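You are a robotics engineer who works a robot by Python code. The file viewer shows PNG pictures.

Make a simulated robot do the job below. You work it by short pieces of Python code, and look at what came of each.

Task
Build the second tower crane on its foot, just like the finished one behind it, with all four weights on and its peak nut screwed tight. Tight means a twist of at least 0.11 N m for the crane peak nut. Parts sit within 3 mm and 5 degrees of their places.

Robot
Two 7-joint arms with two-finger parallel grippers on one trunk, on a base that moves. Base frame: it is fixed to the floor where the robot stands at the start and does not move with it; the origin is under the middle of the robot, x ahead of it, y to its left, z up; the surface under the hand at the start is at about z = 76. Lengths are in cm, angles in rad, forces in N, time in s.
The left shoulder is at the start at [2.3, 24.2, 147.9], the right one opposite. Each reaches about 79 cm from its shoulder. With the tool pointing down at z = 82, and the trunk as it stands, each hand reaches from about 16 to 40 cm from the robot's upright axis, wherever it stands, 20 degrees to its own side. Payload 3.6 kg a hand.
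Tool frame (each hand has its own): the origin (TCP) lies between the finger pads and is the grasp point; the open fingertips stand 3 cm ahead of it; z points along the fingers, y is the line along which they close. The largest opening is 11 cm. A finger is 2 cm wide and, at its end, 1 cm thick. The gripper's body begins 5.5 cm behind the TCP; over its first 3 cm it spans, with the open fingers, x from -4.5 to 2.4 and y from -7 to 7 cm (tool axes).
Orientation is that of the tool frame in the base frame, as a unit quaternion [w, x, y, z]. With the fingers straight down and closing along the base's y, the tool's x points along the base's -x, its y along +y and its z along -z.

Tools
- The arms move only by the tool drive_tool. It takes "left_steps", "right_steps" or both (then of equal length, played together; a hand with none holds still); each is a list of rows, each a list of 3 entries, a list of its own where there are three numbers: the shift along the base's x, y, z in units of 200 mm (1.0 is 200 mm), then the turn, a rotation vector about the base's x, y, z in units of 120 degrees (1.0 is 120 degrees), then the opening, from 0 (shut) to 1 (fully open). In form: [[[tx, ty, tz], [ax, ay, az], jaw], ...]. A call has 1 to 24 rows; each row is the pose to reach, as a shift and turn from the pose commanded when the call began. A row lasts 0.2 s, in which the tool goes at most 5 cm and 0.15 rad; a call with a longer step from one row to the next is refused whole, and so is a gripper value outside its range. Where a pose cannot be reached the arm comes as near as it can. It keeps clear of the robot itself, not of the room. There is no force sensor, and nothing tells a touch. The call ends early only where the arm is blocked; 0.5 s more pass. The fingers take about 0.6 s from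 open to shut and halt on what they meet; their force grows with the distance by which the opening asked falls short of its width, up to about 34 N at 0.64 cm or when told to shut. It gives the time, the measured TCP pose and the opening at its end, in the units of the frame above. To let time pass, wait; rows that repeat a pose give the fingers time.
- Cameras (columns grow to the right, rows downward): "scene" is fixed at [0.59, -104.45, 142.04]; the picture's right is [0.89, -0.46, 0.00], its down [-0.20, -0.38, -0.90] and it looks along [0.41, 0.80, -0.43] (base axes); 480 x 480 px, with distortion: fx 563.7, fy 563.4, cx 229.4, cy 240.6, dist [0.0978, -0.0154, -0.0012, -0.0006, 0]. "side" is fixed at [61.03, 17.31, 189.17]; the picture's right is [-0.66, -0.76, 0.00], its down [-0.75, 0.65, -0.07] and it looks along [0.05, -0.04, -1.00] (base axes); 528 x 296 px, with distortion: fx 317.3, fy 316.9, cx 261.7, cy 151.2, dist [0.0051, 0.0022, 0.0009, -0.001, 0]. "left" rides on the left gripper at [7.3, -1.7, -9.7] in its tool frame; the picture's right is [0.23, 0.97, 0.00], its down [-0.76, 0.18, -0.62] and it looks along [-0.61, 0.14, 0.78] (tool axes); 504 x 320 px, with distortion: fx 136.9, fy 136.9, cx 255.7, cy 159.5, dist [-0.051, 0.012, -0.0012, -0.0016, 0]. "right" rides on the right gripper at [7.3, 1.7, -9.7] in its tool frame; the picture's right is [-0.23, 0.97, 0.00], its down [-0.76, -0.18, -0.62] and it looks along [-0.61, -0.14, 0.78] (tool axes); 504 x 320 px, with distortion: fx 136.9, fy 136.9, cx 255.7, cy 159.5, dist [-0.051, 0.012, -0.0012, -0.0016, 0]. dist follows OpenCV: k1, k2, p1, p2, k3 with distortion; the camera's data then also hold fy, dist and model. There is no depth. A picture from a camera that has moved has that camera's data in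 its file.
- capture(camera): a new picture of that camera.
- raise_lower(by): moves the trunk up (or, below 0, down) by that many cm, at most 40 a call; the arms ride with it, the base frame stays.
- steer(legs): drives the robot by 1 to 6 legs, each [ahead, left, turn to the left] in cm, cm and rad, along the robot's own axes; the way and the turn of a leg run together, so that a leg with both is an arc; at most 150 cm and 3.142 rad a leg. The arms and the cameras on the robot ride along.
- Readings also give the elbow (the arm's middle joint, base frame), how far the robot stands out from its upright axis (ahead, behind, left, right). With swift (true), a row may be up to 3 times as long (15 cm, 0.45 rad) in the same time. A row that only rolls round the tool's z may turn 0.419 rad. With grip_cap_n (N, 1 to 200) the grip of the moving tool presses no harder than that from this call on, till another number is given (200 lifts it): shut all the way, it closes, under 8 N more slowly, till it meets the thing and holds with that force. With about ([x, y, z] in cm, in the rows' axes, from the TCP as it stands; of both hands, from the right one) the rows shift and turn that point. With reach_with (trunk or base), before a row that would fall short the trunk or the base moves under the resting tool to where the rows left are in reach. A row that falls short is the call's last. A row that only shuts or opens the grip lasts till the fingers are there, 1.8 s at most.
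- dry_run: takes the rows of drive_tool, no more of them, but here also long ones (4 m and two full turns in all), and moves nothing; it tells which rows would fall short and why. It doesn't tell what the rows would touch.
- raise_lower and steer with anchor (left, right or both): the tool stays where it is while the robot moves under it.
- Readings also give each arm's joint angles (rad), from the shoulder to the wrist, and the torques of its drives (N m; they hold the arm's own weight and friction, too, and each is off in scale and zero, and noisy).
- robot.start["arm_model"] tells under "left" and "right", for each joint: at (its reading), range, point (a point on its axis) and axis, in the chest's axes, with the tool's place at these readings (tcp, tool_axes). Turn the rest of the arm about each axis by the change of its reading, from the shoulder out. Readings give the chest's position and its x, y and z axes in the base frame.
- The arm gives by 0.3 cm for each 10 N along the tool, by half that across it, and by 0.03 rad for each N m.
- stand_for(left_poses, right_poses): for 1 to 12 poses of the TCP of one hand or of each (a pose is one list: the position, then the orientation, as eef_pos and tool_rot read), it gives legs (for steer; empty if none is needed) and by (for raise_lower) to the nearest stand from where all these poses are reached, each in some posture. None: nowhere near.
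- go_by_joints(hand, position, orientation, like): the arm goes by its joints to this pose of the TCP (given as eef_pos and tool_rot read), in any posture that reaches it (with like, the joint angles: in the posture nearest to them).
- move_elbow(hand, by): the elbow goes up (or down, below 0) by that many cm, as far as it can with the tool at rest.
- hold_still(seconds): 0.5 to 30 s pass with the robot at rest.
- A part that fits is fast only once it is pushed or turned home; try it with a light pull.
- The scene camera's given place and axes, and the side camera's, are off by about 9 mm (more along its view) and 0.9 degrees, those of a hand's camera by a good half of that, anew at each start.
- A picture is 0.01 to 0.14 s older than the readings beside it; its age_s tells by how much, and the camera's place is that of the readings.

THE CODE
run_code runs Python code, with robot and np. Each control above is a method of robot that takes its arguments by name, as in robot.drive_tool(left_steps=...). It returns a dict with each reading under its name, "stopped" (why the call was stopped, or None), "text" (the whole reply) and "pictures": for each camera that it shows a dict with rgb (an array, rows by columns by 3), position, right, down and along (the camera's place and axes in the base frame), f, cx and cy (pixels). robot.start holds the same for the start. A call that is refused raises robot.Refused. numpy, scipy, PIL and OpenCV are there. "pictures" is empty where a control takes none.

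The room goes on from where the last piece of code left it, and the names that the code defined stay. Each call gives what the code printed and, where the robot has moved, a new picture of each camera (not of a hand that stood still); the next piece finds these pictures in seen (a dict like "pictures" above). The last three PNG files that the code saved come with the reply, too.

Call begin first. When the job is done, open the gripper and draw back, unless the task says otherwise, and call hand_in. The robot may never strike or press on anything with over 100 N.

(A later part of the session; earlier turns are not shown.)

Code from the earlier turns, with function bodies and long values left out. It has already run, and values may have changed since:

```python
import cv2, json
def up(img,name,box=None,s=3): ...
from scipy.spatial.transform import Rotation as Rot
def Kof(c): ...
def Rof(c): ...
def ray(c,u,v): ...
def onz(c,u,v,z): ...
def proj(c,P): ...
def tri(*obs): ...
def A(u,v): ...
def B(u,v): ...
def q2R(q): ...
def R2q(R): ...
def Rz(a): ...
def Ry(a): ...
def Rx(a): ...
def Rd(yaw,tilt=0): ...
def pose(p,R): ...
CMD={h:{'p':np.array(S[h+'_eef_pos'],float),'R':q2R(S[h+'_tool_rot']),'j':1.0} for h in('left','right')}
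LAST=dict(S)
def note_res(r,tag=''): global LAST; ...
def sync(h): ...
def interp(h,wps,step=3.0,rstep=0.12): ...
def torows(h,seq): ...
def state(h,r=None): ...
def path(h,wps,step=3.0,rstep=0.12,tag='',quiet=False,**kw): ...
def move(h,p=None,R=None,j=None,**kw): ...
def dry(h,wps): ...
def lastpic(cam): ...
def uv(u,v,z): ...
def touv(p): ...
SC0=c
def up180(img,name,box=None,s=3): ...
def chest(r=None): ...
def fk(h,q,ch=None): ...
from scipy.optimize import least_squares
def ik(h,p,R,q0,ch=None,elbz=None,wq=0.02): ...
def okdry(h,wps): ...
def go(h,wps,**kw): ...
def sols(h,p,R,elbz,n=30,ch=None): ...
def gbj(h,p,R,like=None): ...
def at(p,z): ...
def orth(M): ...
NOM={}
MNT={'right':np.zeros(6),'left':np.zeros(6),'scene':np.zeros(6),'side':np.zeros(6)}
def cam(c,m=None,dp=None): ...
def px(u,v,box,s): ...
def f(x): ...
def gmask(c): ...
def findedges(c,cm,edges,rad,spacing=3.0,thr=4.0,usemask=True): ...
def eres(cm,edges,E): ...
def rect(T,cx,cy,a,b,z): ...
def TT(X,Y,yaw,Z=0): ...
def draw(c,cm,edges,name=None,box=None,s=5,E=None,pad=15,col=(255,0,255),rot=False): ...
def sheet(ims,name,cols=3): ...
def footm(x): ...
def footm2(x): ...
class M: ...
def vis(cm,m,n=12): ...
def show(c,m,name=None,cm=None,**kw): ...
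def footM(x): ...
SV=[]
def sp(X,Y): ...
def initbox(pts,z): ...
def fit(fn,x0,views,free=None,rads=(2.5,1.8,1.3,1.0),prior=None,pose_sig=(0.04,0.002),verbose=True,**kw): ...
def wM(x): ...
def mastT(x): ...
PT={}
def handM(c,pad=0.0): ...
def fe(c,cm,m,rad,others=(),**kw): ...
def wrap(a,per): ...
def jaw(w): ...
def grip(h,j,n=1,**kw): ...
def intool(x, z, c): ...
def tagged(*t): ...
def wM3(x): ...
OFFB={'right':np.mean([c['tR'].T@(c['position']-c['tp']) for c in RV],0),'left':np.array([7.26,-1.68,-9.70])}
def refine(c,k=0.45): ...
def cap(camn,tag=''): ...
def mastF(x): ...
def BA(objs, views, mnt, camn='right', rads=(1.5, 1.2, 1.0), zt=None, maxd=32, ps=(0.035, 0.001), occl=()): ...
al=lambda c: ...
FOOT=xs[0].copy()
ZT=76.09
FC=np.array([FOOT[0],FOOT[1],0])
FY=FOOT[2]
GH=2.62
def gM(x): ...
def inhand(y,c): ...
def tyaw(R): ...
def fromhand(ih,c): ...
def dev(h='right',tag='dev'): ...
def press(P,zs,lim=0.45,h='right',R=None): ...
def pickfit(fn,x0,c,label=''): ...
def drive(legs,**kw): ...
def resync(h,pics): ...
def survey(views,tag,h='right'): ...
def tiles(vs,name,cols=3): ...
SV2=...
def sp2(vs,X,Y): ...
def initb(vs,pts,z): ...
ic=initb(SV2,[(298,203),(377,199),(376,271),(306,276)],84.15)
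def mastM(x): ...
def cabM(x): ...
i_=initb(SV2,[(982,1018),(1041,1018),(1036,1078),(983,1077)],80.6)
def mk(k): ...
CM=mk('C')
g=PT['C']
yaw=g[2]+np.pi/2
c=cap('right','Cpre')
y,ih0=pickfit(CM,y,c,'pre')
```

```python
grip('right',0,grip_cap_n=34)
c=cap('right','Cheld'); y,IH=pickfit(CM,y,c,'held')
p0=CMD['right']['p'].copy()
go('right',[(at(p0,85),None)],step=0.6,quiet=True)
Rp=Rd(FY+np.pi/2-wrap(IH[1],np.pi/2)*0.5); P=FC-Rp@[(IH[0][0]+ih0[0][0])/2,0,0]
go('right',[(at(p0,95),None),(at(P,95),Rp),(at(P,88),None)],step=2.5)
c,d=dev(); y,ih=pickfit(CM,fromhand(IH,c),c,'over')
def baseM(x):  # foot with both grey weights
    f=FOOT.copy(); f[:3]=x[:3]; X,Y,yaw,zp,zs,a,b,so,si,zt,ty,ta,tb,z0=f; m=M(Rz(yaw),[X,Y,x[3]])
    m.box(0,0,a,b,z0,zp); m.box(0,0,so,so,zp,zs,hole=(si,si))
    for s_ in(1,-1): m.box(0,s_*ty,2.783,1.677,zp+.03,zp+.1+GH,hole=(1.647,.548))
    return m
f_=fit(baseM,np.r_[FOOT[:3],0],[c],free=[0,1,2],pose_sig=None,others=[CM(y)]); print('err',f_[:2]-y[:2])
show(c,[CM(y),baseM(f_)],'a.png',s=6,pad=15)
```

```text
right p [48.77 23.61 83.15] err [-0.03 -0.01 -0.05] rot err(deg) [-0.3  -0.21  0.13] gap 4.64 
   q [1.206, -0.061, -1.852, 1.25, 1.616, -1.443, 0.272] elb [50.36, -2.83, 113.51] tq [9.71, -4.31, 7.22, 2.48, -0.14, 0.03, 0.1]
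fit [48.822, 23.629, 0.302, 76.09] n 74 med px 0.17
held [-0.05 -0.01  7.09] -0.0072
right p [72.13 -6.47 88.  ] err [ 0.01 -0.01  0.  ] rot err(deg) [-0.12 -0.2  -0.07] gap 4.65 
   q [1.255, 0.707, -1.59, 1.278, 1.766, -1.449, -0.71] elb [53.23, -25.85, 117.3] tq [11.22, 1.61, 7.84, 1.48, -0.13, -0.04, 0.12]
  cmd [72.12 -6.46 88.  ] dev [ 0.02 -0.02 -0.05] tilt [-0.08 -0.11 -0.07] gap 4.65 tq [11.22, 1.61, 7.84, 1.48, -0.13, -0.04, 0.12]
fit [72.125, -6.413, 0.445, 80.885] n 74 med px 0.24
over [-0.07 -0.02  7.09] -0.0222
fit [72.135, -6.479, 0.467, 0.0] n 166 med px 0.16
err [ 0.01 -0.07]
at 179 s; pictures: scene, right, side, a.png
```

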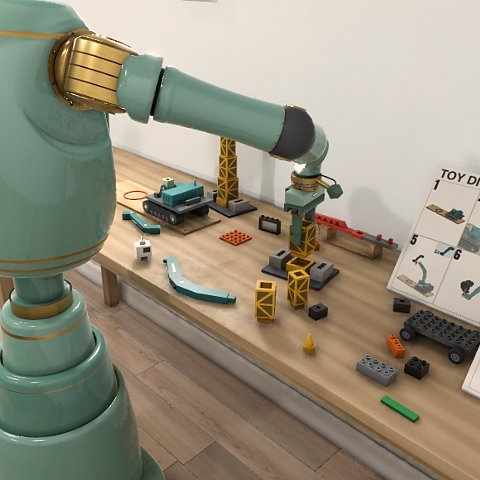

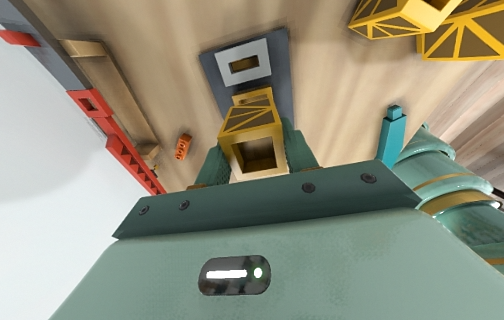

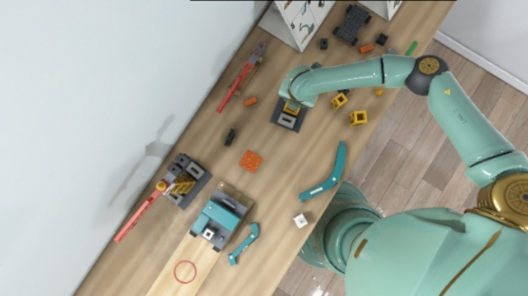

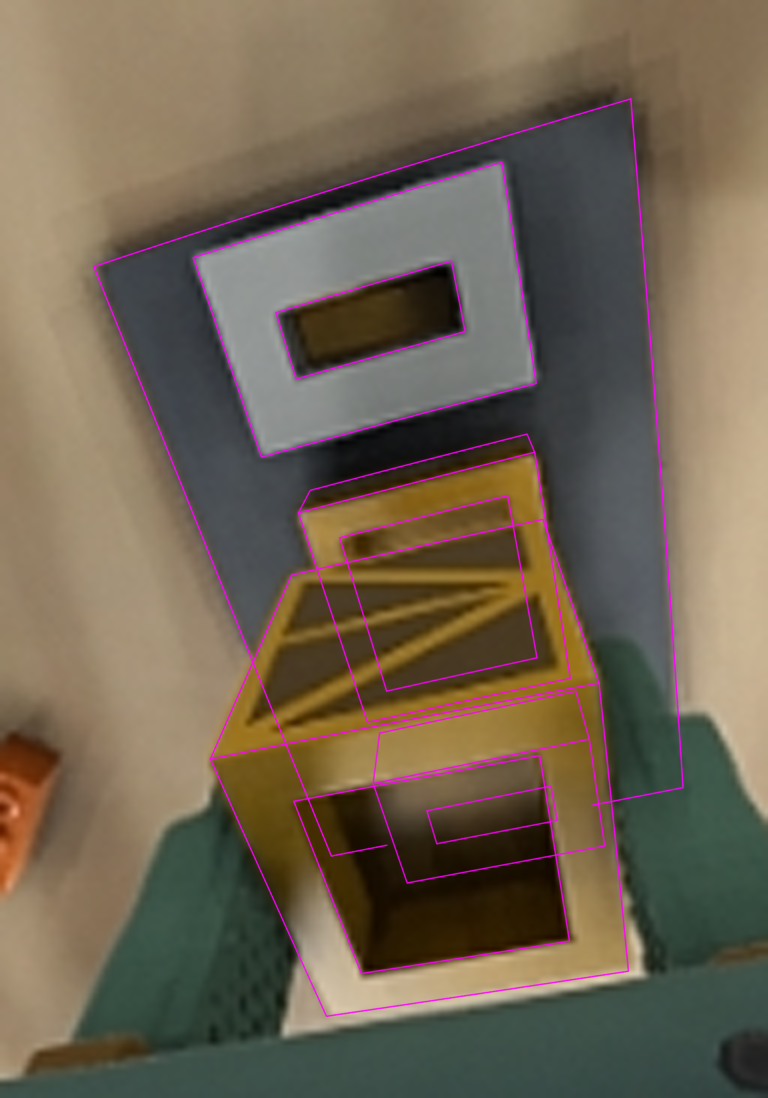

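```python
P=P+np.array([0.005,-0.04,0])
path('right',[(at(P,86.3),None)],step=0.5,quiet=True); dev()
c,d=press(P,[85.5],lim=0.25)
if d[2]<0.25: c,d=press(P,[85.0,84.6,84.3,84.0,83.7],lim=0.45)
```

```text
cmd [72.12 -6.5  86.3 ] dev [ 0.02 -0.11 -0.09] tilt [-0.07 -0.16 -0.11] gap 4.65 tq [10.98, 1.9, 8.04, 1.27, -0.07, -0.03, 0.06]
  cmd [72.12 -6.5  85.5 ] dev [-0.05 -0.   -0.07] tilt [-0.08 -0.16 -0.06] gap 4.65 tq [10.82, 1.9, 7.51, 1.58, -0.19, 0.01, 0.13]
  cmd [72.12 -6.5  85.  ] dev [ 0.04  0.01 -0.01] tilt [-0.09 -0.14 -0.18] gap 4.65 tq [10.45, 1.84, 7.44, 0.95, -0.19, 0.03, 0.06]
  cmd [72.12 -6.5  84.6 ] dev [-0.05  0.01 -0.04] tilt [-0.06 -0.13 -0.06] gap 4.65 tq [10.97, 1.9, 7.11, 1.94, -0.19, 0.05, 0.12]
  cmd [72.12 -6.5  84.3 ] dev [-0.03  0.08  0.21] tilt [-0.26 -0.19 -0.14] gap 4.65 tq [9.01, 1.19, 6.0, 0.7, -0.3, 0.25, 0.06]
  cmd [72.12 -6.5  84.  ] dev [-0.04  0.09  0.51] tilt [-0.27 -0.2  -0.13] gap 4.65 tq [6.99, 1.55, 3.88, -0.03, -0.34, 0.24, 0.05]
held up
at 185 s; pictures: scene, right, side
```

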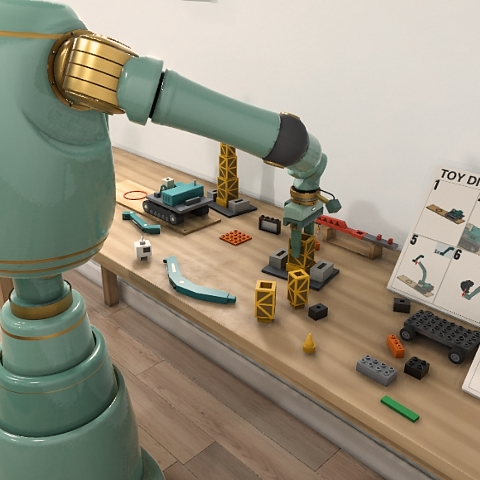

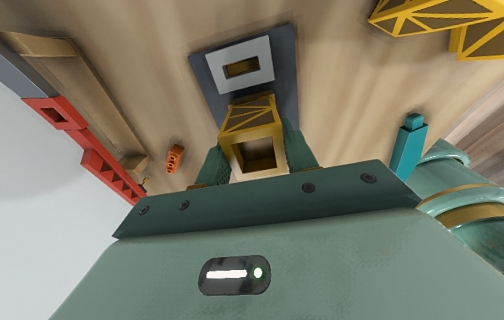

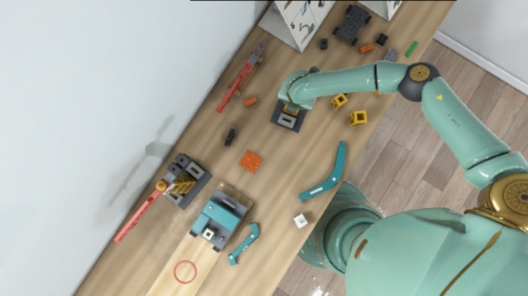

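```python
c,d=press(P,[83.8,83.6,83.45],lim=1.1)
zs=c['cp0'][2]+d[2]; print('seat',zs)
path('right',[(at(P,zs),None)],step=0.2,quiet=True); c0,d=dev(); s0=cap('scene')
path('right',[(at(P,zs+0.3),None)],step=0.1,quiet=True); c1,d=dev(); s1=cap('scene')
bm=baseM(f_)
sheet([show(k,bm,box=(180,10,320,190),s=5) for k in(c0,c1)],'a.png',2)
sheet([cv2.resize(k['rgb'][210:300,255:345],None,fx=8,fy=8,interpolation=cv2.INTER_CUBIC) for k in(s0,s1)],'b.png',2)
```

```text
cmd [72.12 -6.5  83.8 ] dev [-0.04  0.09  0.71] tilt [-0.27 -0.2  -0.13] gap 4.65 tq [5.94, 0.97, 2.82, 0.04, -0.25, 0.34, 0.08]
  cmd [72.12 -6.5  83.6 ] dev [-0.03  0.1   0.91] tilt [-0.27 -0.2  -0.13] gap 4.65 tq [4.9, 0.42, 1.85, -0.27, -0.38, 0.57, 0.06]
  cmd [72.12 -6.5  83.45] dev [-0.03  0.1   1.06] tilt [-0.27 -0.2  -0.13] gap 4.65 tq [4.31, 0.12, 1.29, -0.29, -0.42, 0.61, 0.06]
seat 84.51372888788325
  cmd [72.12 -6.5  84.51] dev [ 0.03 -0.    0.04] tilt [-0.02 -0.13 -0.05] gap 4.65 tq [10.35, 2.54, 6.53, 1.0, -0.16, -0.06, 0.1]
  cmd [72.12 -6.5  84.81] dev [-0.07 -0.02 -0.1 ] tilt [-0.05 -0.12 -0.04] gap 4.65 tq [11.07, 2.51, 7.42, 1.3, -0.09, -0.01, 0.07]
at 189 s; pictures: scene, side, a.png, b.png
```

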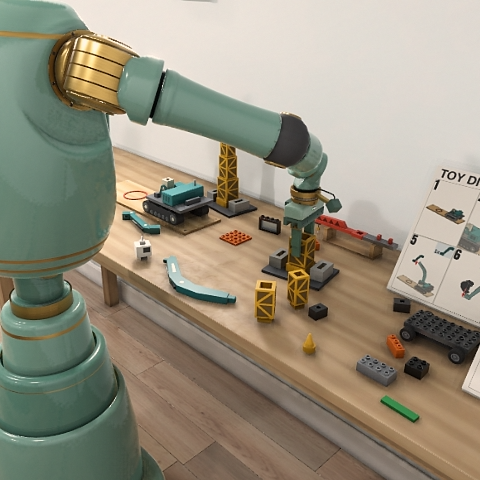

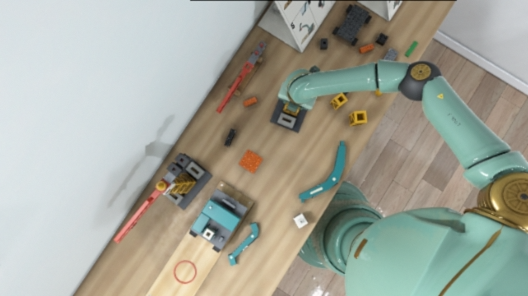

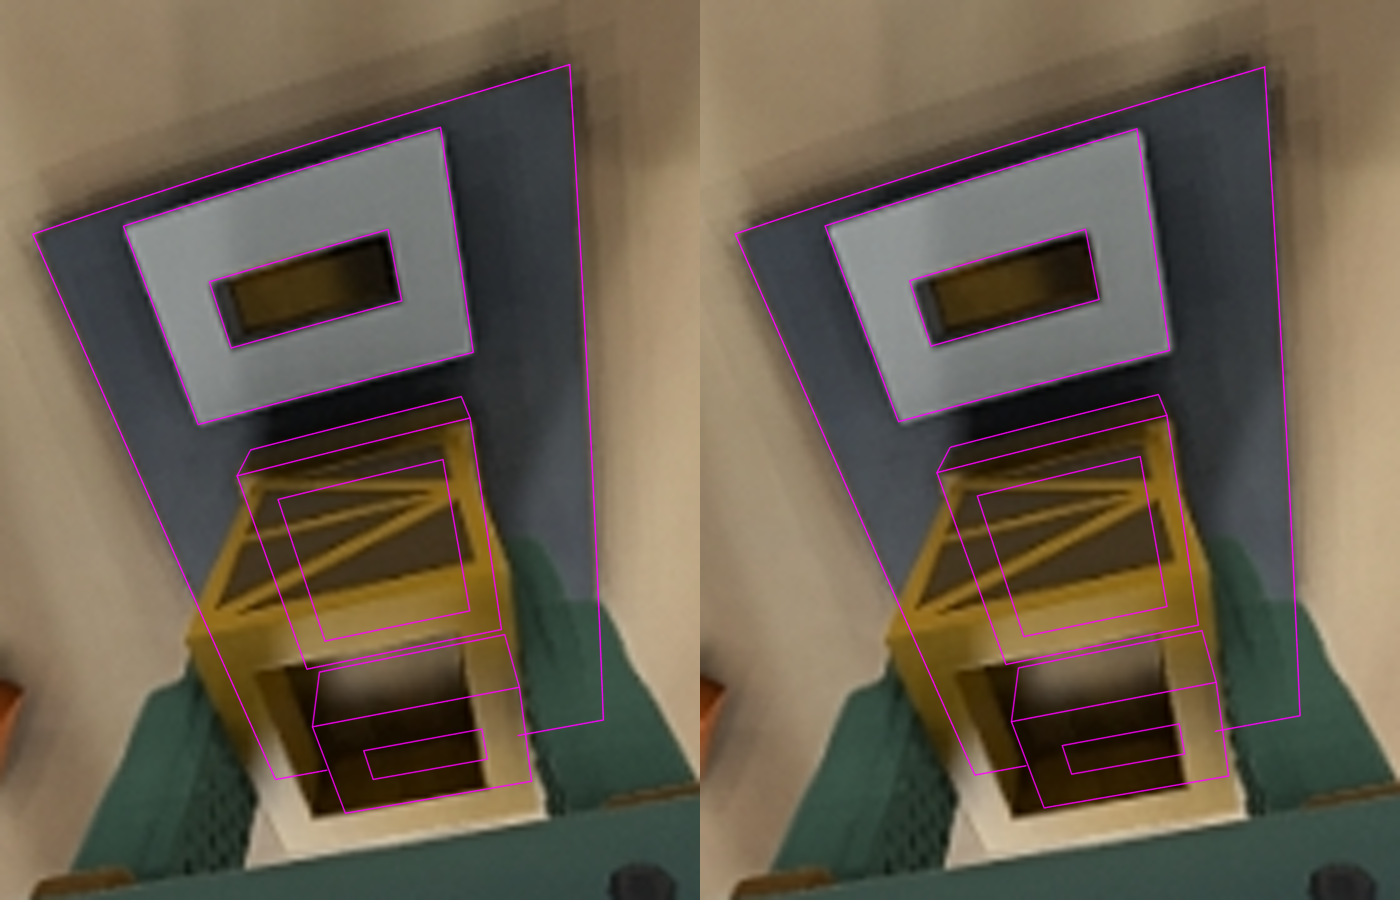

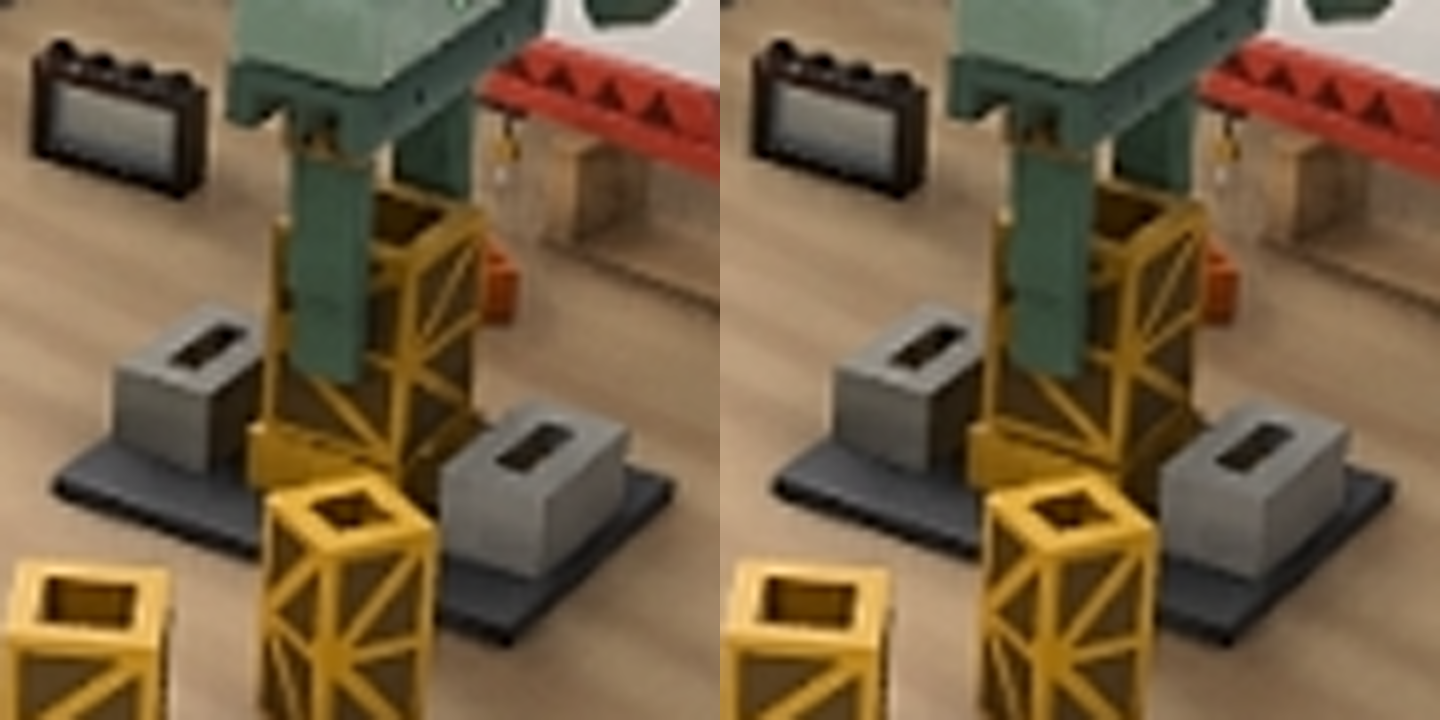

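```python
c,d=press(P,[84.2],lim=1.1)
path('right',[(at(P,84.5),None)],step=0.2,quiet=True)
grip('right',jaw(8))
go('right',[(at(P,91),None,None)],step=1.5,quiet=True); v1=cap('right','Cplaced')
go('right',[(at(P,91),Rd(FY+0.5),1.0)],rstep=0.14,quiet=True); v2=cap('right','Cplaced')
yC=fit(CM,np.r_[FC[:2],FY,77.4],[v1,v2]); print('top',yC[3]+PT['C'][4]-ZT)
f_=fit(baseM,np.r_[FOOT[:3],0],[v1,v2],others=[CM(yC)])
# scene camera calibration
objsS=[footM(FOOT),wM(PT['g1']),wM(PT['g2']),mastM(PT['A']),mastM(PT['B']),mastM(PT['C']),cabM(PT['cab']),wM(np.r_[PT['b1'][:8],ZT]),wM(np.r_[PT['b2'][:8],ZT])]
pairs=[([*PT['A'][:2],84.18],A(497,584)[1:]),([*PT['B'][:2],84.18],A(596,550)[1:]),([*PT['C'][:2],84.18],A(191,378)[1:]),([*PT['g1'][:2],78.7],A(723,623)[1:]),([*PT['g2'][:2],78.7],A(801,689)[1:]),([*FOOT[:2],78.79],A(601,515)[1:]),([*PT['b2'][:2],78.1],A(905,633)[1:])]
s=least_squares(lambda m:np.r_[np.concatenate([proj(cam(SC0,m),p)[0]-w for p,w in pairs]),m[:3]/1*.5,m[3:]/.015*.5],np.zeros(6)); m=s.x
for rad in(1.5,1.2,1.0):
    Es=[fe(SC0,cam(SC0,m),o,rad,others=[q for q in objsS if q is not o],sep=2.0) for o in objsS]
    s=least_squares(lambda m:np.r_[np.concatenate([eres(cam(SC0,m),o.e,E) for o,E in zip(objsS,Es)]),m[:3]/1*.5,m[3:]/.015*.5],m,loss='soft_l1',f_scale=0.3); m=s.x
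    print(m.round(4).tolist(),np.median(np.abs(s.fun)))
MNT['scene']=m
show(SC0,objsS,'s1.png',box=(240,240,420,350),s=8)
```

```text
cmd [72.12 -6.5  84.2 ] dev [0.   0.01 0.34] tilt [-0.19 -0.11 -0.17] gap 4.65 tq [8.21, 1.29, 4.87, 0.27, -0.18, 0.18, 0.08]
right p [72.11 -6.47 84.49] err [-0.01  0.03 -0.01] rot err(deg) [-0.16 -0.04 -0.17] gap 8.04 
   q [1.204, 0.658, -1.607, 1.182, 1.728, -1.365, -0.775] elb [53.22, -24.13, 115.61] tq [10.83, 2.27, 7.26, 1.1, -0.13, 0.03, 0.05]
fit [72.152, -6.462, 0.471, 77.523] n 138 med px 0.12
top 85.61387682559544
fit [72.147, -6.426, 0.463, 0.021] n 279 med px 0.11
[-0.7562, -0.9386, 0.4871, -0.0055, 0.0002, -0.0124] 0.22334416496928478
[-0.7945, -0.9496, 0.4638, -0.0054, -0.0002, -0.0124] 0.21249916713393277
[-0.8795, -0.942, 0.4771, -0.0055, -0.0003, -0.0128] 0.19822117024394637
at 196 s; pictures: scene, right, side, s1.png
```

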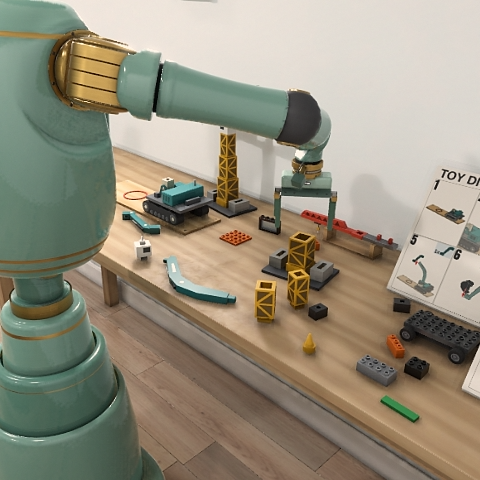

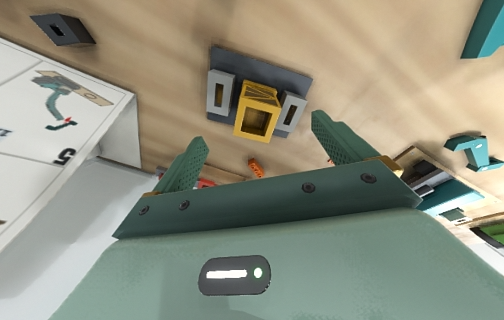

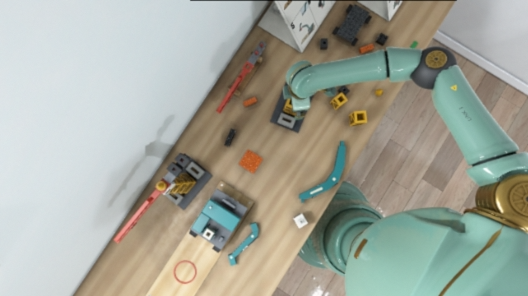

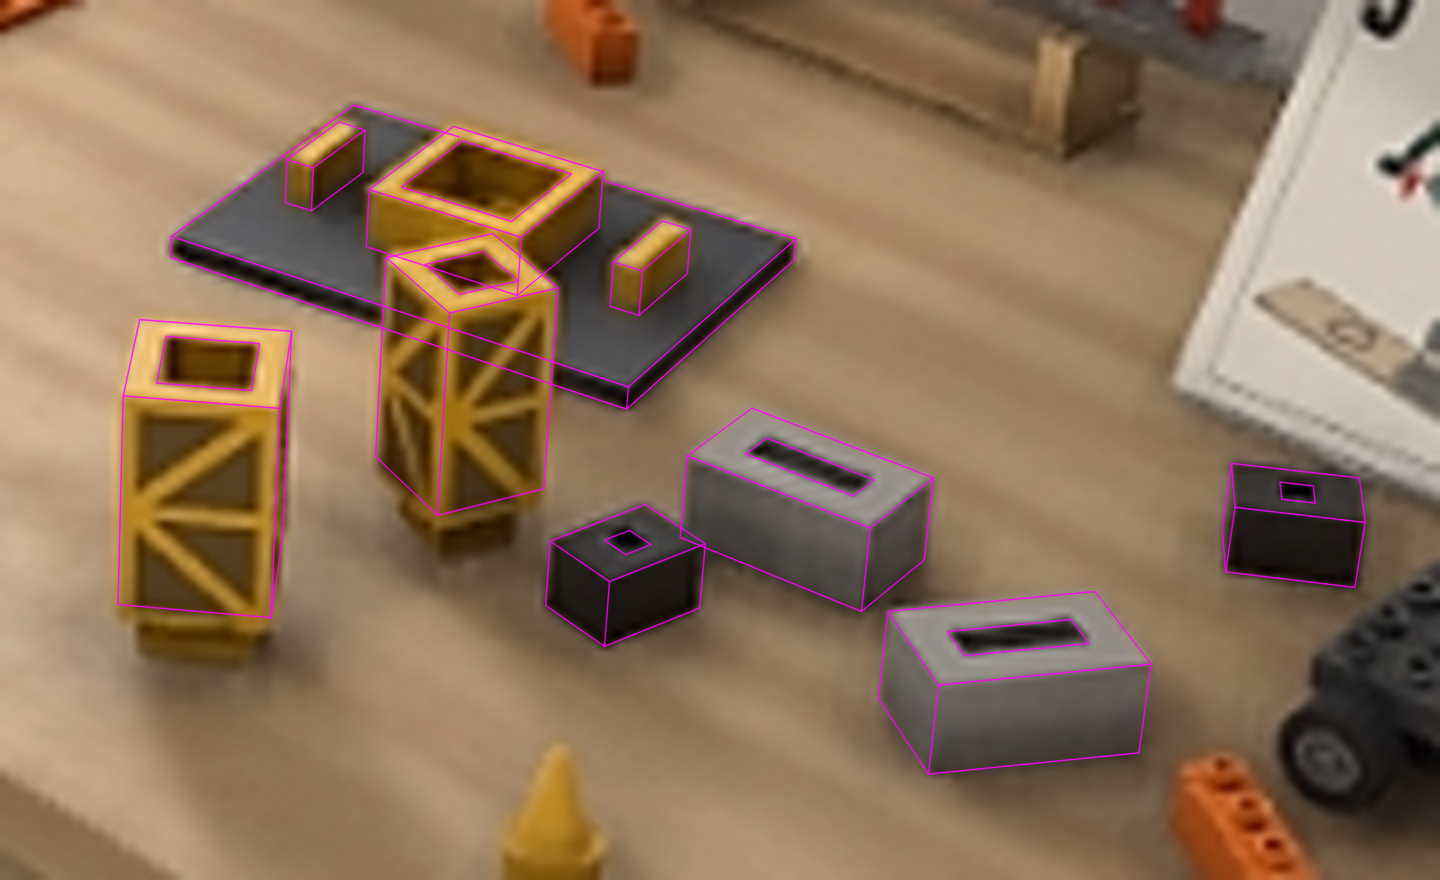

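```python
def finM(x):
    X,Y,yaw,z1,z2,z3,z4=x; f=FOOT; m=baseM([X,Y,yaw,0])
    m.box(0,0,2.33,2.33,f[4],z1,bottom=False); m.box(0,0,1.99,1.99,z1,z2,bottom=False); m.box(0,0,1.66,1.66,z2,z3,bottom=False); m.box(0,0,1.70,1.9,z3,z4); return m
cs=cam(SC0)
def S8(u,v): return px(u,v,(180,90),8)
pl=[onz(cs,*S8(u,v),76.82) for u,v in[(397,1008),(617,942)]]; print(pl)
e=pl[1]-pl[0]; yw=np.arctan2(e[1],e[0]); ctr=(pl[0]+pl[1])/2+Rz(yw)@[0,7.757,0]; print(ctr,yw)
FIN=fit(finM,[ctr[0],ctr[1],yw,85.55,92.3,99.05,101.9],[SC0],pose_sig=None,rads=(1.5,1.2,1.0),sep=1.5)
s1=cap('scene')
im1=show(SC0,finM(FIN),box=(185,95,265,225),s=10)
im2=show(s1,[baseM(f_),CM(yC)],box=(260,200,345,300),s=10)
sheet([im1,im2],'s2.png',2)
```

```text
[array([72.55, 31.2 , 76.82]), array([83.11, 33.01, 76.82])]
[76.52 39.75 76.82] 0.16922686206574886
fit [76.526, 39.808, 0.177, 85.429, 92.455, 99.045, 101.683] n 87 med px 0.26
at 196 s; pictures: s2.png
```

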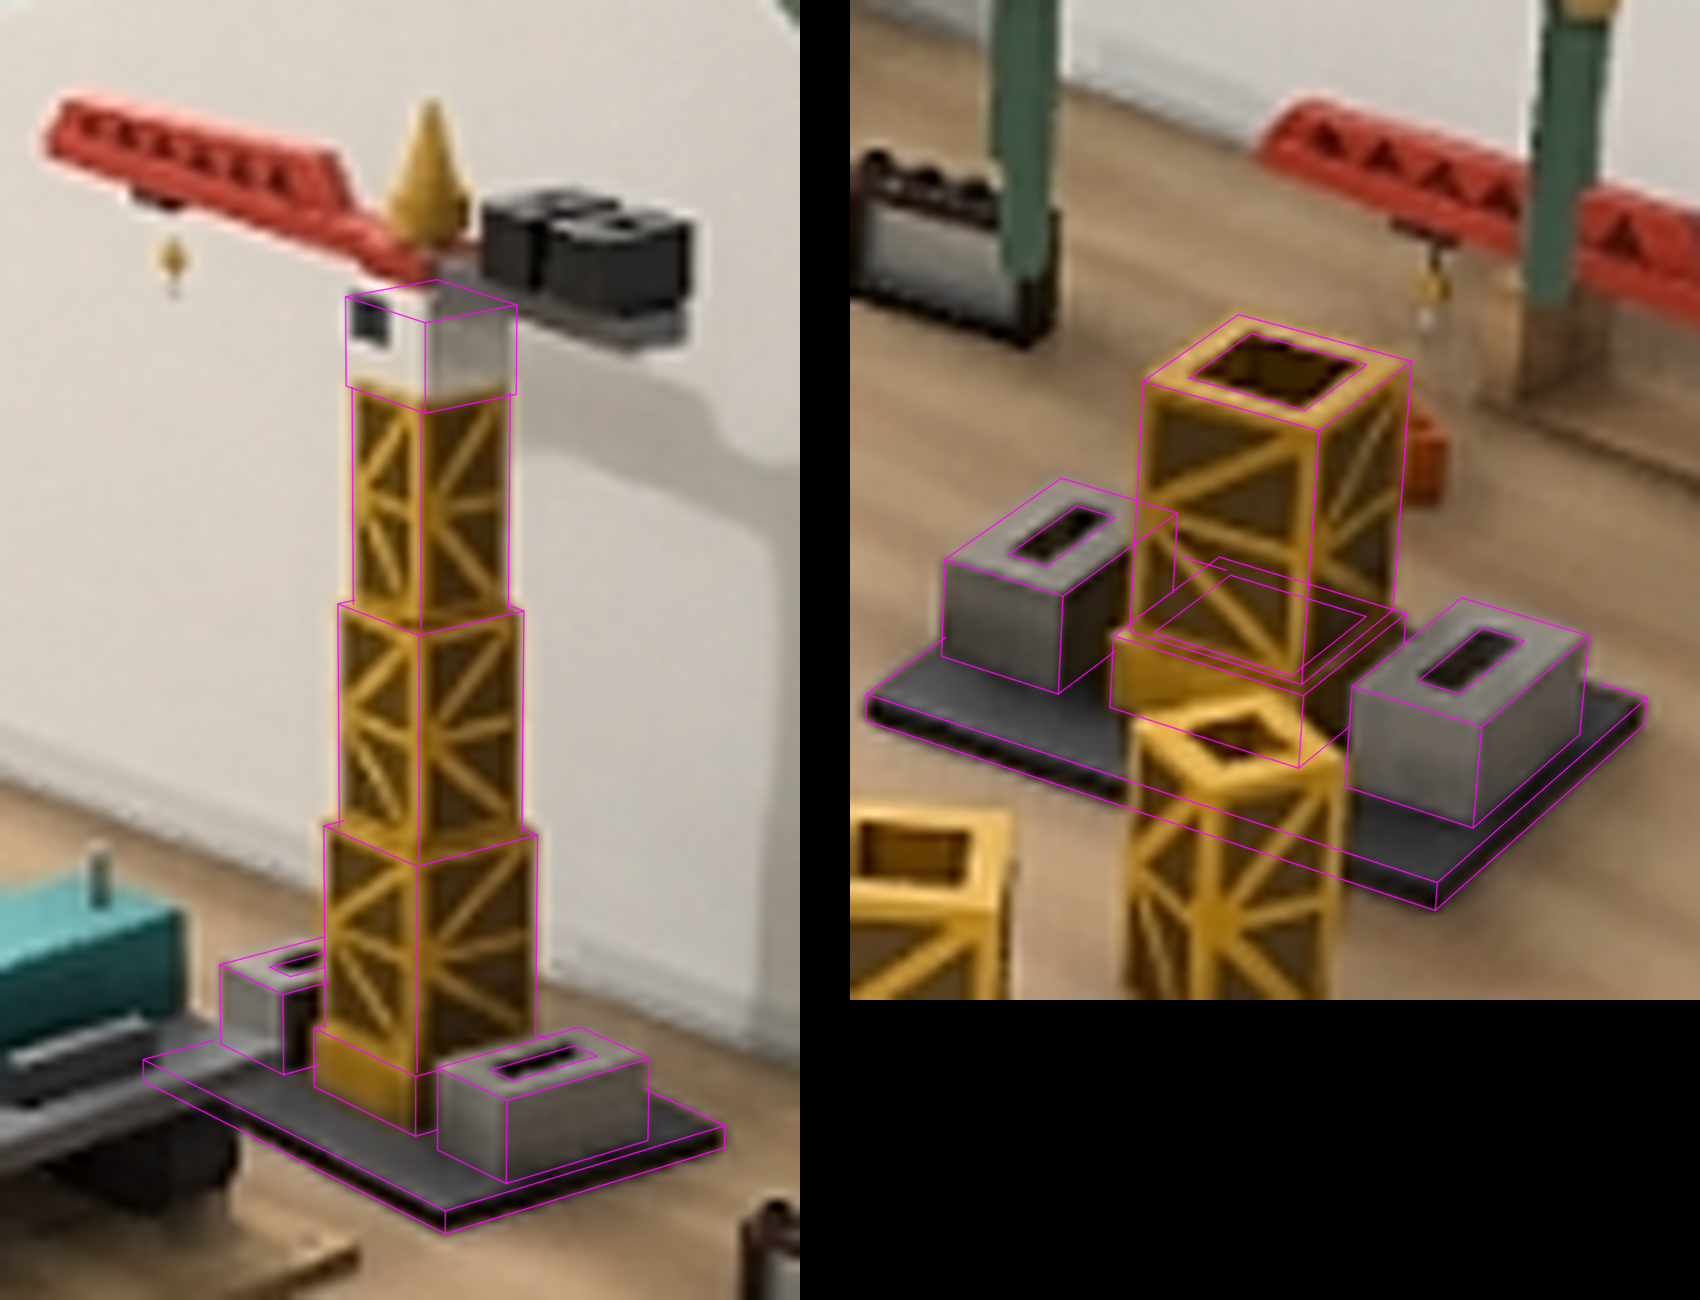

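```python
for k in 'ABC': PT[k][6]=77.46; PT[k][4]=84.18
CM=mk('C'); AM_=mk('A'); BM=mk('B'); BASE=f_.copy()
g=PT['A']; yaw=g[2]
go('right',[(at(P,95),None),([g[0],g[1],95],Rd(yaw),jaw(6.2)),([g[0],g[1],88],None)],step=2,rstep=0.14)
c=cap('right','Ahover'); y,ih=pickfit(AM_,np.r_[g[:3],ZT],c,'hover')
go('right',[([(y[0]+g[0])/2,(y[1]+g[1])/2,83.2],None)],step=1.2,quiet=True)
c=cap('right','Apre'); y,ih0=pickfit(AM_,y,c,'pre')
show(c,AM_(y),'a.png',s=7,pad=25)
```

```text
right p [ 53.82 -19.97  87.97] err [-0.04 -0.1  -0.03] rot err(deg) [-0.31  0.1   0.35] gap 6.18 
   q [1.271, 1.339, -1.888, 2.094, 1.438, -1.229, 0.599] elb [42.35, -41.4, 122.71] tq [4.9, 4.28, 6.37, 2.68, -0.17, 0.06, 0.1]
fit [53.821, -19.869, 0.922, 76.09] n 55 med px 0.13
hover [-0.11  0.05 11.89] -0.0149
fit [53.952, -19.898, 0.913, 76.09] n 77 med px 0.27
pre [-0.07 -0.13  7.09] -0.0233
at 202 s; pictures: scene, right, side, a.png
```

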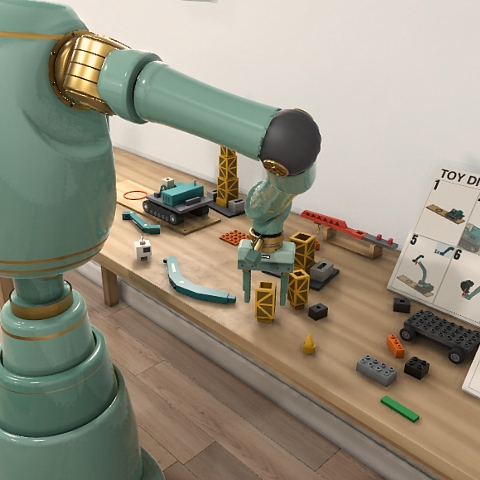

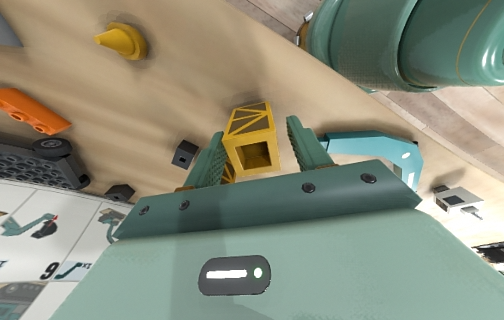

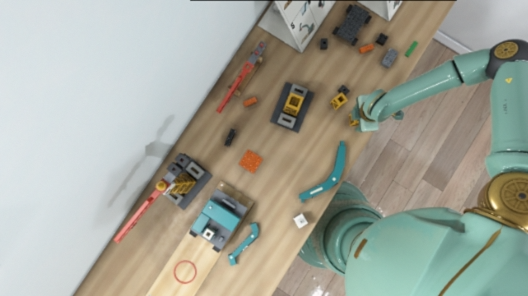

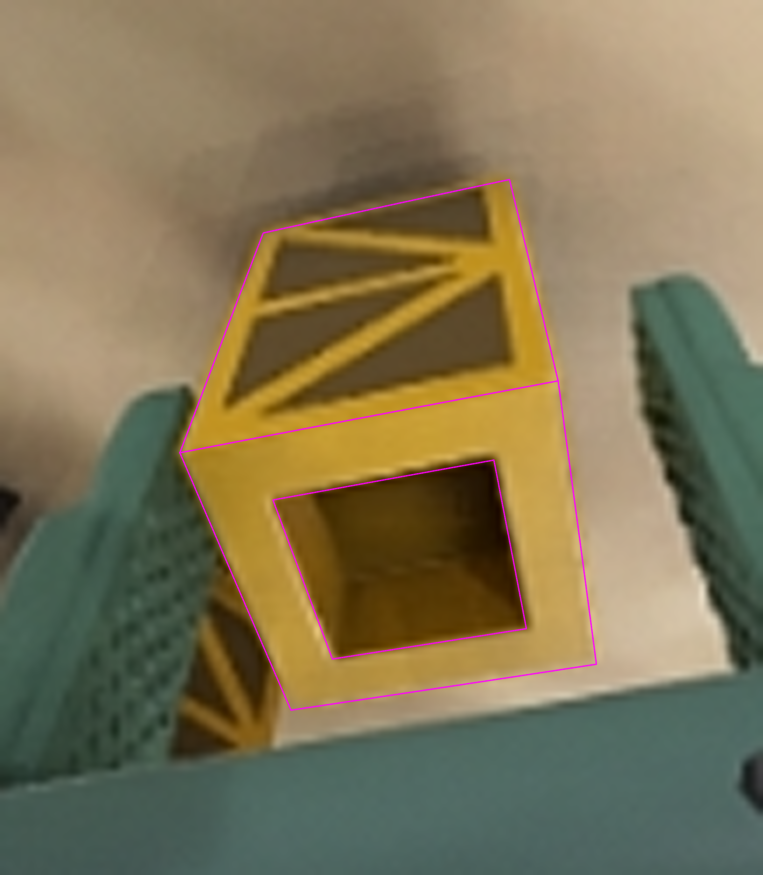

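```python
def mk(k):
    a,z1,h,z0=PT[k][3:7]
    def fn(x):
        b=x[4] if len(x)>4 else 0
        return M(Rz(x[2]),[x[0],x[1],x[3]]).box(0,0,a+b,a+b,z0-ZT,z1-ZT,hole=(h-b,h-b),bottom=False)
    return fn
CM=mk('C'); AM_=mk('A'); BM=mk('B')
def both(fn,y,c,label=''):
    y1=fit(fn,np.r_[y[:4],0],[c],free=[0,1,2,4],pose_sig=None,verbose=False); y2=fit(fn,y1,[c],free=[0,1,2,3,4],pose_sig=None,verbose=False)
    i1,i2=inhand(y1,c),inhand(y2,c); print(label,'z fixed',i1[0].round(3),round(wrap(i1[1],np.pi/2),3),'z free',i2[0].round(3),'bias',y1[4].round(3),y2[4].round(3)); return y1[:4],i1
for k,fn in(('Cpre',CM),('Cheld',CM)): both(fn,np.r_[PT['C'][:3],ZT],tagged(k)[-1],k)
both(AM_,np.r_[PT['A'][:3],ZT],tagged('Ahover')[-1],'hover')
y,ih0=both(AM_,y,c,'pre'); print('world est in hand',inhand(np.r_[PT['A'][:3]+[.05,-.02,0],ZT],c)[0])
grip('right',0,grip_cap_n=34)
c=cap('right','Aheld'); y,IH=both(AM_,y,c,'held')
p0=CMD['right']['p'].copy()
go('right',[(at(p0,85),None)],step=0.6,quiet=True)
Rp=Rd(FY); T0=np.array([yC[0],yC[1],0]); P=T0-Rp@[(IH[0][0]+ih0[0][0])/2,0,0]
go('right',[(at(p0,97),None),(at(P,97),Rp),(at(P,94.5),None)],step=2.5)
c,d=dev(); y,ih=both(AM_,fromhand(IH,c),c,'over')
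f_=fit(baseM,BASE,[c],free=[0,1,2],pose_sig=None,others=[AM_(y),CM(yC)]); y2=fit(CM,yC,[c],free=[0,1],pose_sig=None,others=[AM_(y)])
print('part',y,'C',yC,'foot shift',f_[:2]-BASE[:2])
show(c,[AM_(y),CM(yC)],'a.png',s=7,pad=25)
```

```text
Cpre z fixed [-0.06 -0.03  7.08] -0.004 z free [-0.04 -0.02  7.05] bias -0.0 -0.004
Cheld z fixed [-0.    0.08  7.09] 0.059 z free [-0.06  0.07  7.22] bias 0.039 0.054
hover z fixed [-0.08  0.06 11.89] -0.003 z free [-0.06  0.06 11.84] bias 0.008 0.004
pre z fixed [-0.05 -0.13  7.09] -0.026 z free [-0.04 -0.12  7.07] bias -0.016 -0.018
world est in hand [-0.05 -0.08  7.09]
right p [ 53.67 -19.61  83.17] err [-0.17  0.26 -0.03] rot err(deg) [-0.05  0.1  -0.06] gap 3.91 
   q [1.164, 1.246, -1.904, 1.972, 1.328, -1.1, 0.599] elb [44.01, -40.01, 120.64] tq [4.4, 5.03, 4.62, 1.86, -0.22, -0.05, 0.07]
held z fixed [0.01 0.02 7.11] -0.004 z free [0.01 0.02 7.1 ] bias -0.009 -0.009
right p [72.17 -6.32 94.35] err [ 0.04  0.15 -0.15] rot err(deg) [-0.09 -0.14 -0.02] gap 3.91 
   q [1.452, 0.766, -1.703, 1.405, 1.911, -1.522, 0.941] elb [53.98, -27.26, 121.97] tq [10.83, 0.55, 8.7, 0.46, -0.19, 0.07, 0.07]
  cmd [72.13 -6.47 94.5 ] dev [ 0.05  0.11 -0.11] tilt [-0.09 -0.15 -0.02] gap 3.91 tq [10.83, 0.55, 8.7, 0.46, -0.19, 0.07, 0.07]
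over z fixed [0.04 0.04 7.11] -0.01 z free [0.04 0.04 7.11] bias -0.001 -0.0
fit [72.078, -6.503, 0.461, 0.021] n 80 med px 0.13
fit [72.035, -6.489, 0.471, 77.523] n 23 med px 0.25
part [72.12 -6.42  0.45 87.34] C [72.15 -6.46  0.47 77.52] foot shift [-0.07 -0.08]
at 208 s; pictures: scene, right, side, a.png
```

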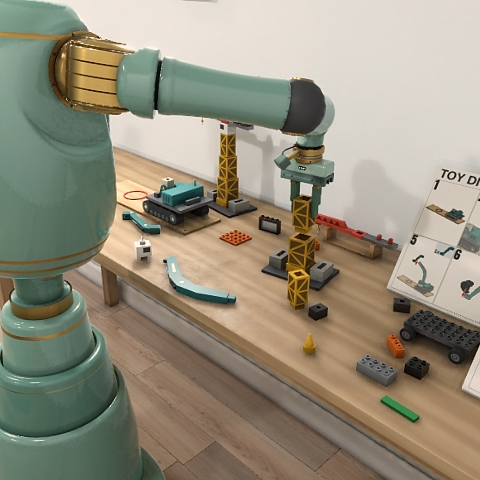

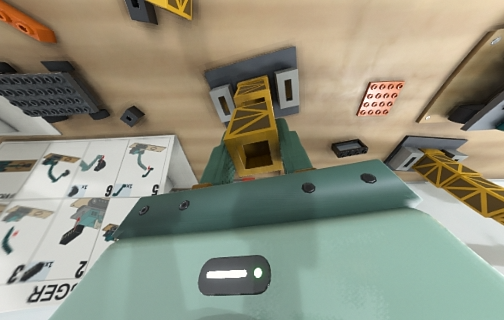

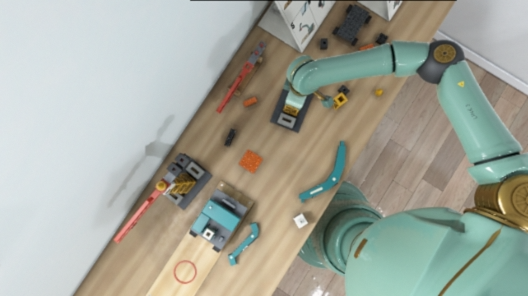

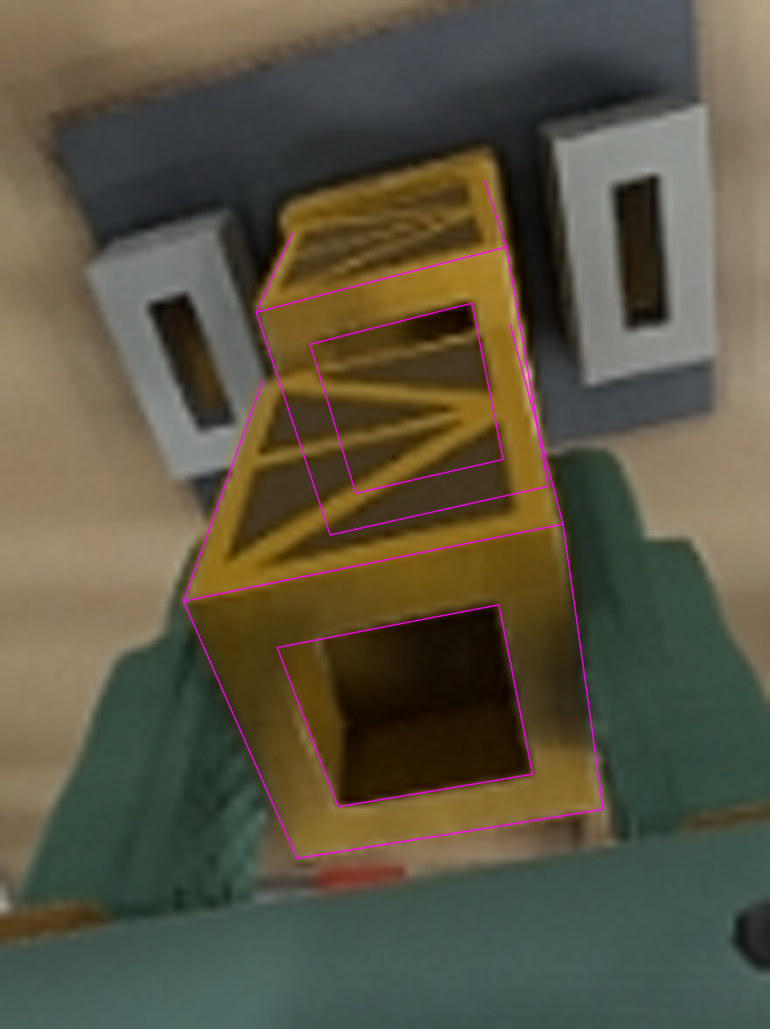

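```python
P=P+np.array([-0.06,-0.08,0])
path('right',[(at(P,93.2),None)],step=0.4,quiet=True); c,d=dev()
y,ih=both(AM_,fromhand(IH,c),c,'over')
f_=fit(baseM,BASE,[c],free=[0,1,2],pose_sig=None,others=[AM_(y),CM(yC)])
e=yC[:2]+f_[:2]-BASE[:2]-y[:2]; print('err',e)
def scenelat(fn,y,s,others=()):
    o=cam(s)['position']; dv=np.r_[y[:2]-o[:2],0]; dv/=np.linalg.norm(dv); lat=np.array([dv[1],-dv[0]])
    z=fit(lambda t:fn(np.r_[y[:2]+t[0]*lat,y[2],y[3]+t[1]]),[0,0],[s],pose_sig=None,rads=(1.5,1.2,1.0),others=others,sep=1.5,verbose=False)
    return (y[:2]@lat+z[0]).round(3),z.round(3),lat
s1=cap('scene'); print(scenelat(AM_,y,s1,[handM(c,0.3)]),scenelat(CM,yC,s1,[AM_(y),BM(np.r_[PT['B'][:3],ZT])]))
show(s1,[AM_(y),CM(yC)],'a.png',s=10,pad=10)
```

```text
cmd [72.07 -6.55 93.2 ] dev [ 0.01  0.07 -0.08] tilt [-0.09 -0.08  0.07] gap 3.91 tq [10.37, 0.58, 8.59, 0.56, -0.17, 0.1, 0.07]
over z fixed [0.03 0.03 7.11] -0.007 z free [0.02 0.03 7.12] bias -0.004 -0.002
fit [72.202, -6.471, 0.462, 0.021] n 83 med px 0.10
err [0.16 0.01]
(np.float64(62.011), array([0.02, 0.1 ]), array([ 0.81, -0.59])) (np.float64(61.997), array([-0.04, -0.02]), array([ 0.81, -0.59]))
at 209 s; pictures: scene, right, side, a.png
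```

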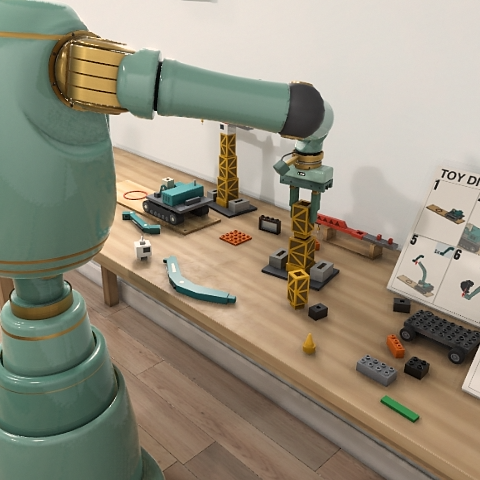

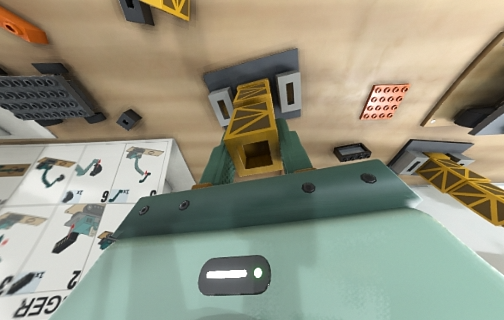

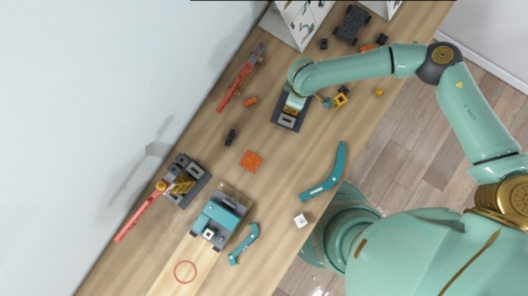

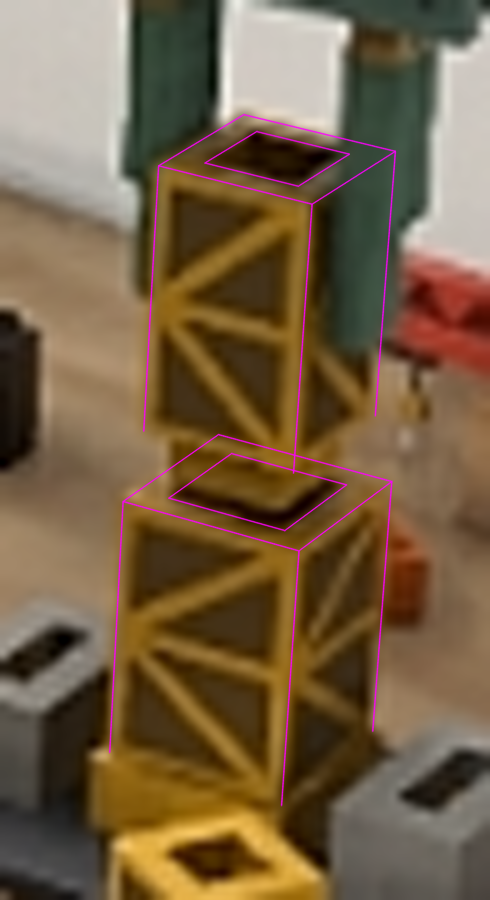

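```python
P=np.array([72.13,-6.52,0])
c,d=press(P,[92.9,92.3],lim=0.2)
if d[2]<0.2: c,d=press(P,[91.8,91.4,91.1,90.8,90.5],lim=0.6)
```

```text
cmd [72.13 -6.52 92.9 ] dev [ 0.03  0.03 -0.07] tilt [-0.1  -0.04  0.08] gap 3.91 tq [10.67, 0.77, 8.2, 1.01, -0.18, 0.06, 0.12]
  cmd [72.13 -6.52 92.3 ] dev [ 0.03  0.08 -0.09] tilt [-0.01 -0.    0.06] gap 3.91 tq [10.74, 1.86, 8.36, 1.17, -0.17, 0.09, 0.09]
  cmd [72.13 -6.52 91.8 ] dev [-0.    0.   -0.02] tilt [-0.02  0.03  0.05] gap 3.91 tq [10.89, 0.95, 8.06, 0.68, -0.2, -0.04, 0.13]
  cmd [72.13 -6.52 91.4 ] dev [-0.01 -0.05  0.12] tilt [-0.07 -0.03  0.07] gap 3.91 tq [10.2, 0.81, 7.92, 0.76, -0.08, 0.0, 0.08]
  cmd [72.13 -6.52 91.1 ] dev [-0.04 -0.05  0.33] tilt [-0.13  0.11  0.14] gap 3.91 tq [8.35, -0.04, 6.2, 0.53, -0.1, 0.25, 0.07]
  cmd [72.13 -6.52 90.8 ] dev [-0.04 -0.05  0.63] tilt [-0.06  0.12  0.14] gap 3.91 tq [6.27, -0.11, 3.71, 0.44, -0.12, 0.24, 0.07]
held up
at 214 s; pictures: scene, right, side
```

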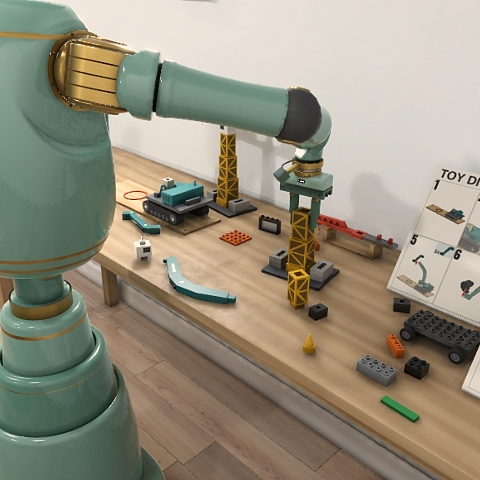

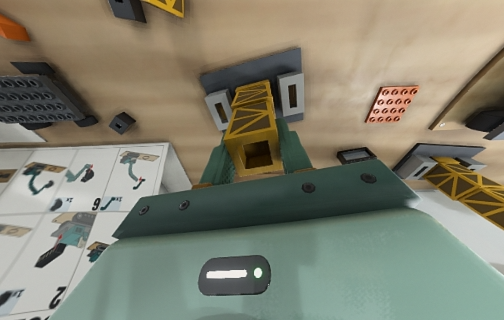

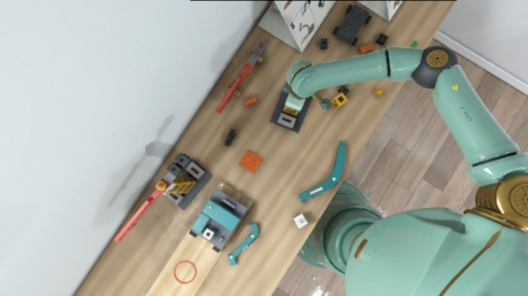

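```python
c,d=press(P,[90.55,90.35],lim=1.1)
zs=c['cp0'][2]+d[2]; print('seat',zs)
path('right',[(at(P,zs-0.1),None)],step=0.2,quiet=True); c0,d=dev(); s0=cap('scene')
path('right',[(at(P,zs+0.45),None)],step=0.1,quiet=True); c1,d=dev(); s1=cap('scene')
sheet([cv2.resize(k['rgb'][190:300,255:345],None,fx=9,fy=9,interpolation=cv2.INTER_CUBIC) for k in(s0,s1)],'b.png',2)
c,d=press(P,[zs-0.1,zs-0.6],lim=1.1); print('seat',c['cp0'][2]+d[2])
```

```text
cmd [72.13 -6.52 90.55] dev [-0.02 -0.03  0.87] tilt [-0.14  0.13  0.14] gap 3.91 tq [5.13, -1.04, 2.99, 0.46, -0.1, 0.53, 0.1]
  cmd [72.13 -6.52 90.35] dev [-0.03 -0.03  1.07] tilt [-0.13  0.11  0.14] gap 3.91 tq [3.82, -0.9, 0.99, 0.22, -0.13, 0.5, 0.09]
seat 91.42032013511295
  cmd [72.13 -6.52 91.32] dev [-0.01 -0.03  0.15] tilt [0.02 0.04 0.05] gap 3.91 tq [9.53, 1.92, 7.17, 0.6, -0.3, 0.03, 0.07]
  cmd [72.13 -6.52 91.87] dev [-0.02 -0.07  0.04] tilt [-0.05 -0.05  0.06] gap 3.91 tq [10.91, 1.84, 8.44, 0.83, -0.12, 0.03, 0.06]
  cmd [72.13 -6.52 91.32] dev [0.01 0.01 0.07] tilt [-0.05 -0.04  0.06] gap 3.91 tq [9.82, 0.62, 7.73, 0.83, -0.2, 0.08, 0.11]
  cmd [72.13 -6.52 90.82] dev [0.   0.   0.57] tilt [-0.04 -0.03  0.06] gap 3.91 tq [6.75, 0.37, 4.04, 0.69, -0.18, 0.13, 0.11]
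seat 91.38557574167456
at 220 s; pictures: scene, side, b.png
```

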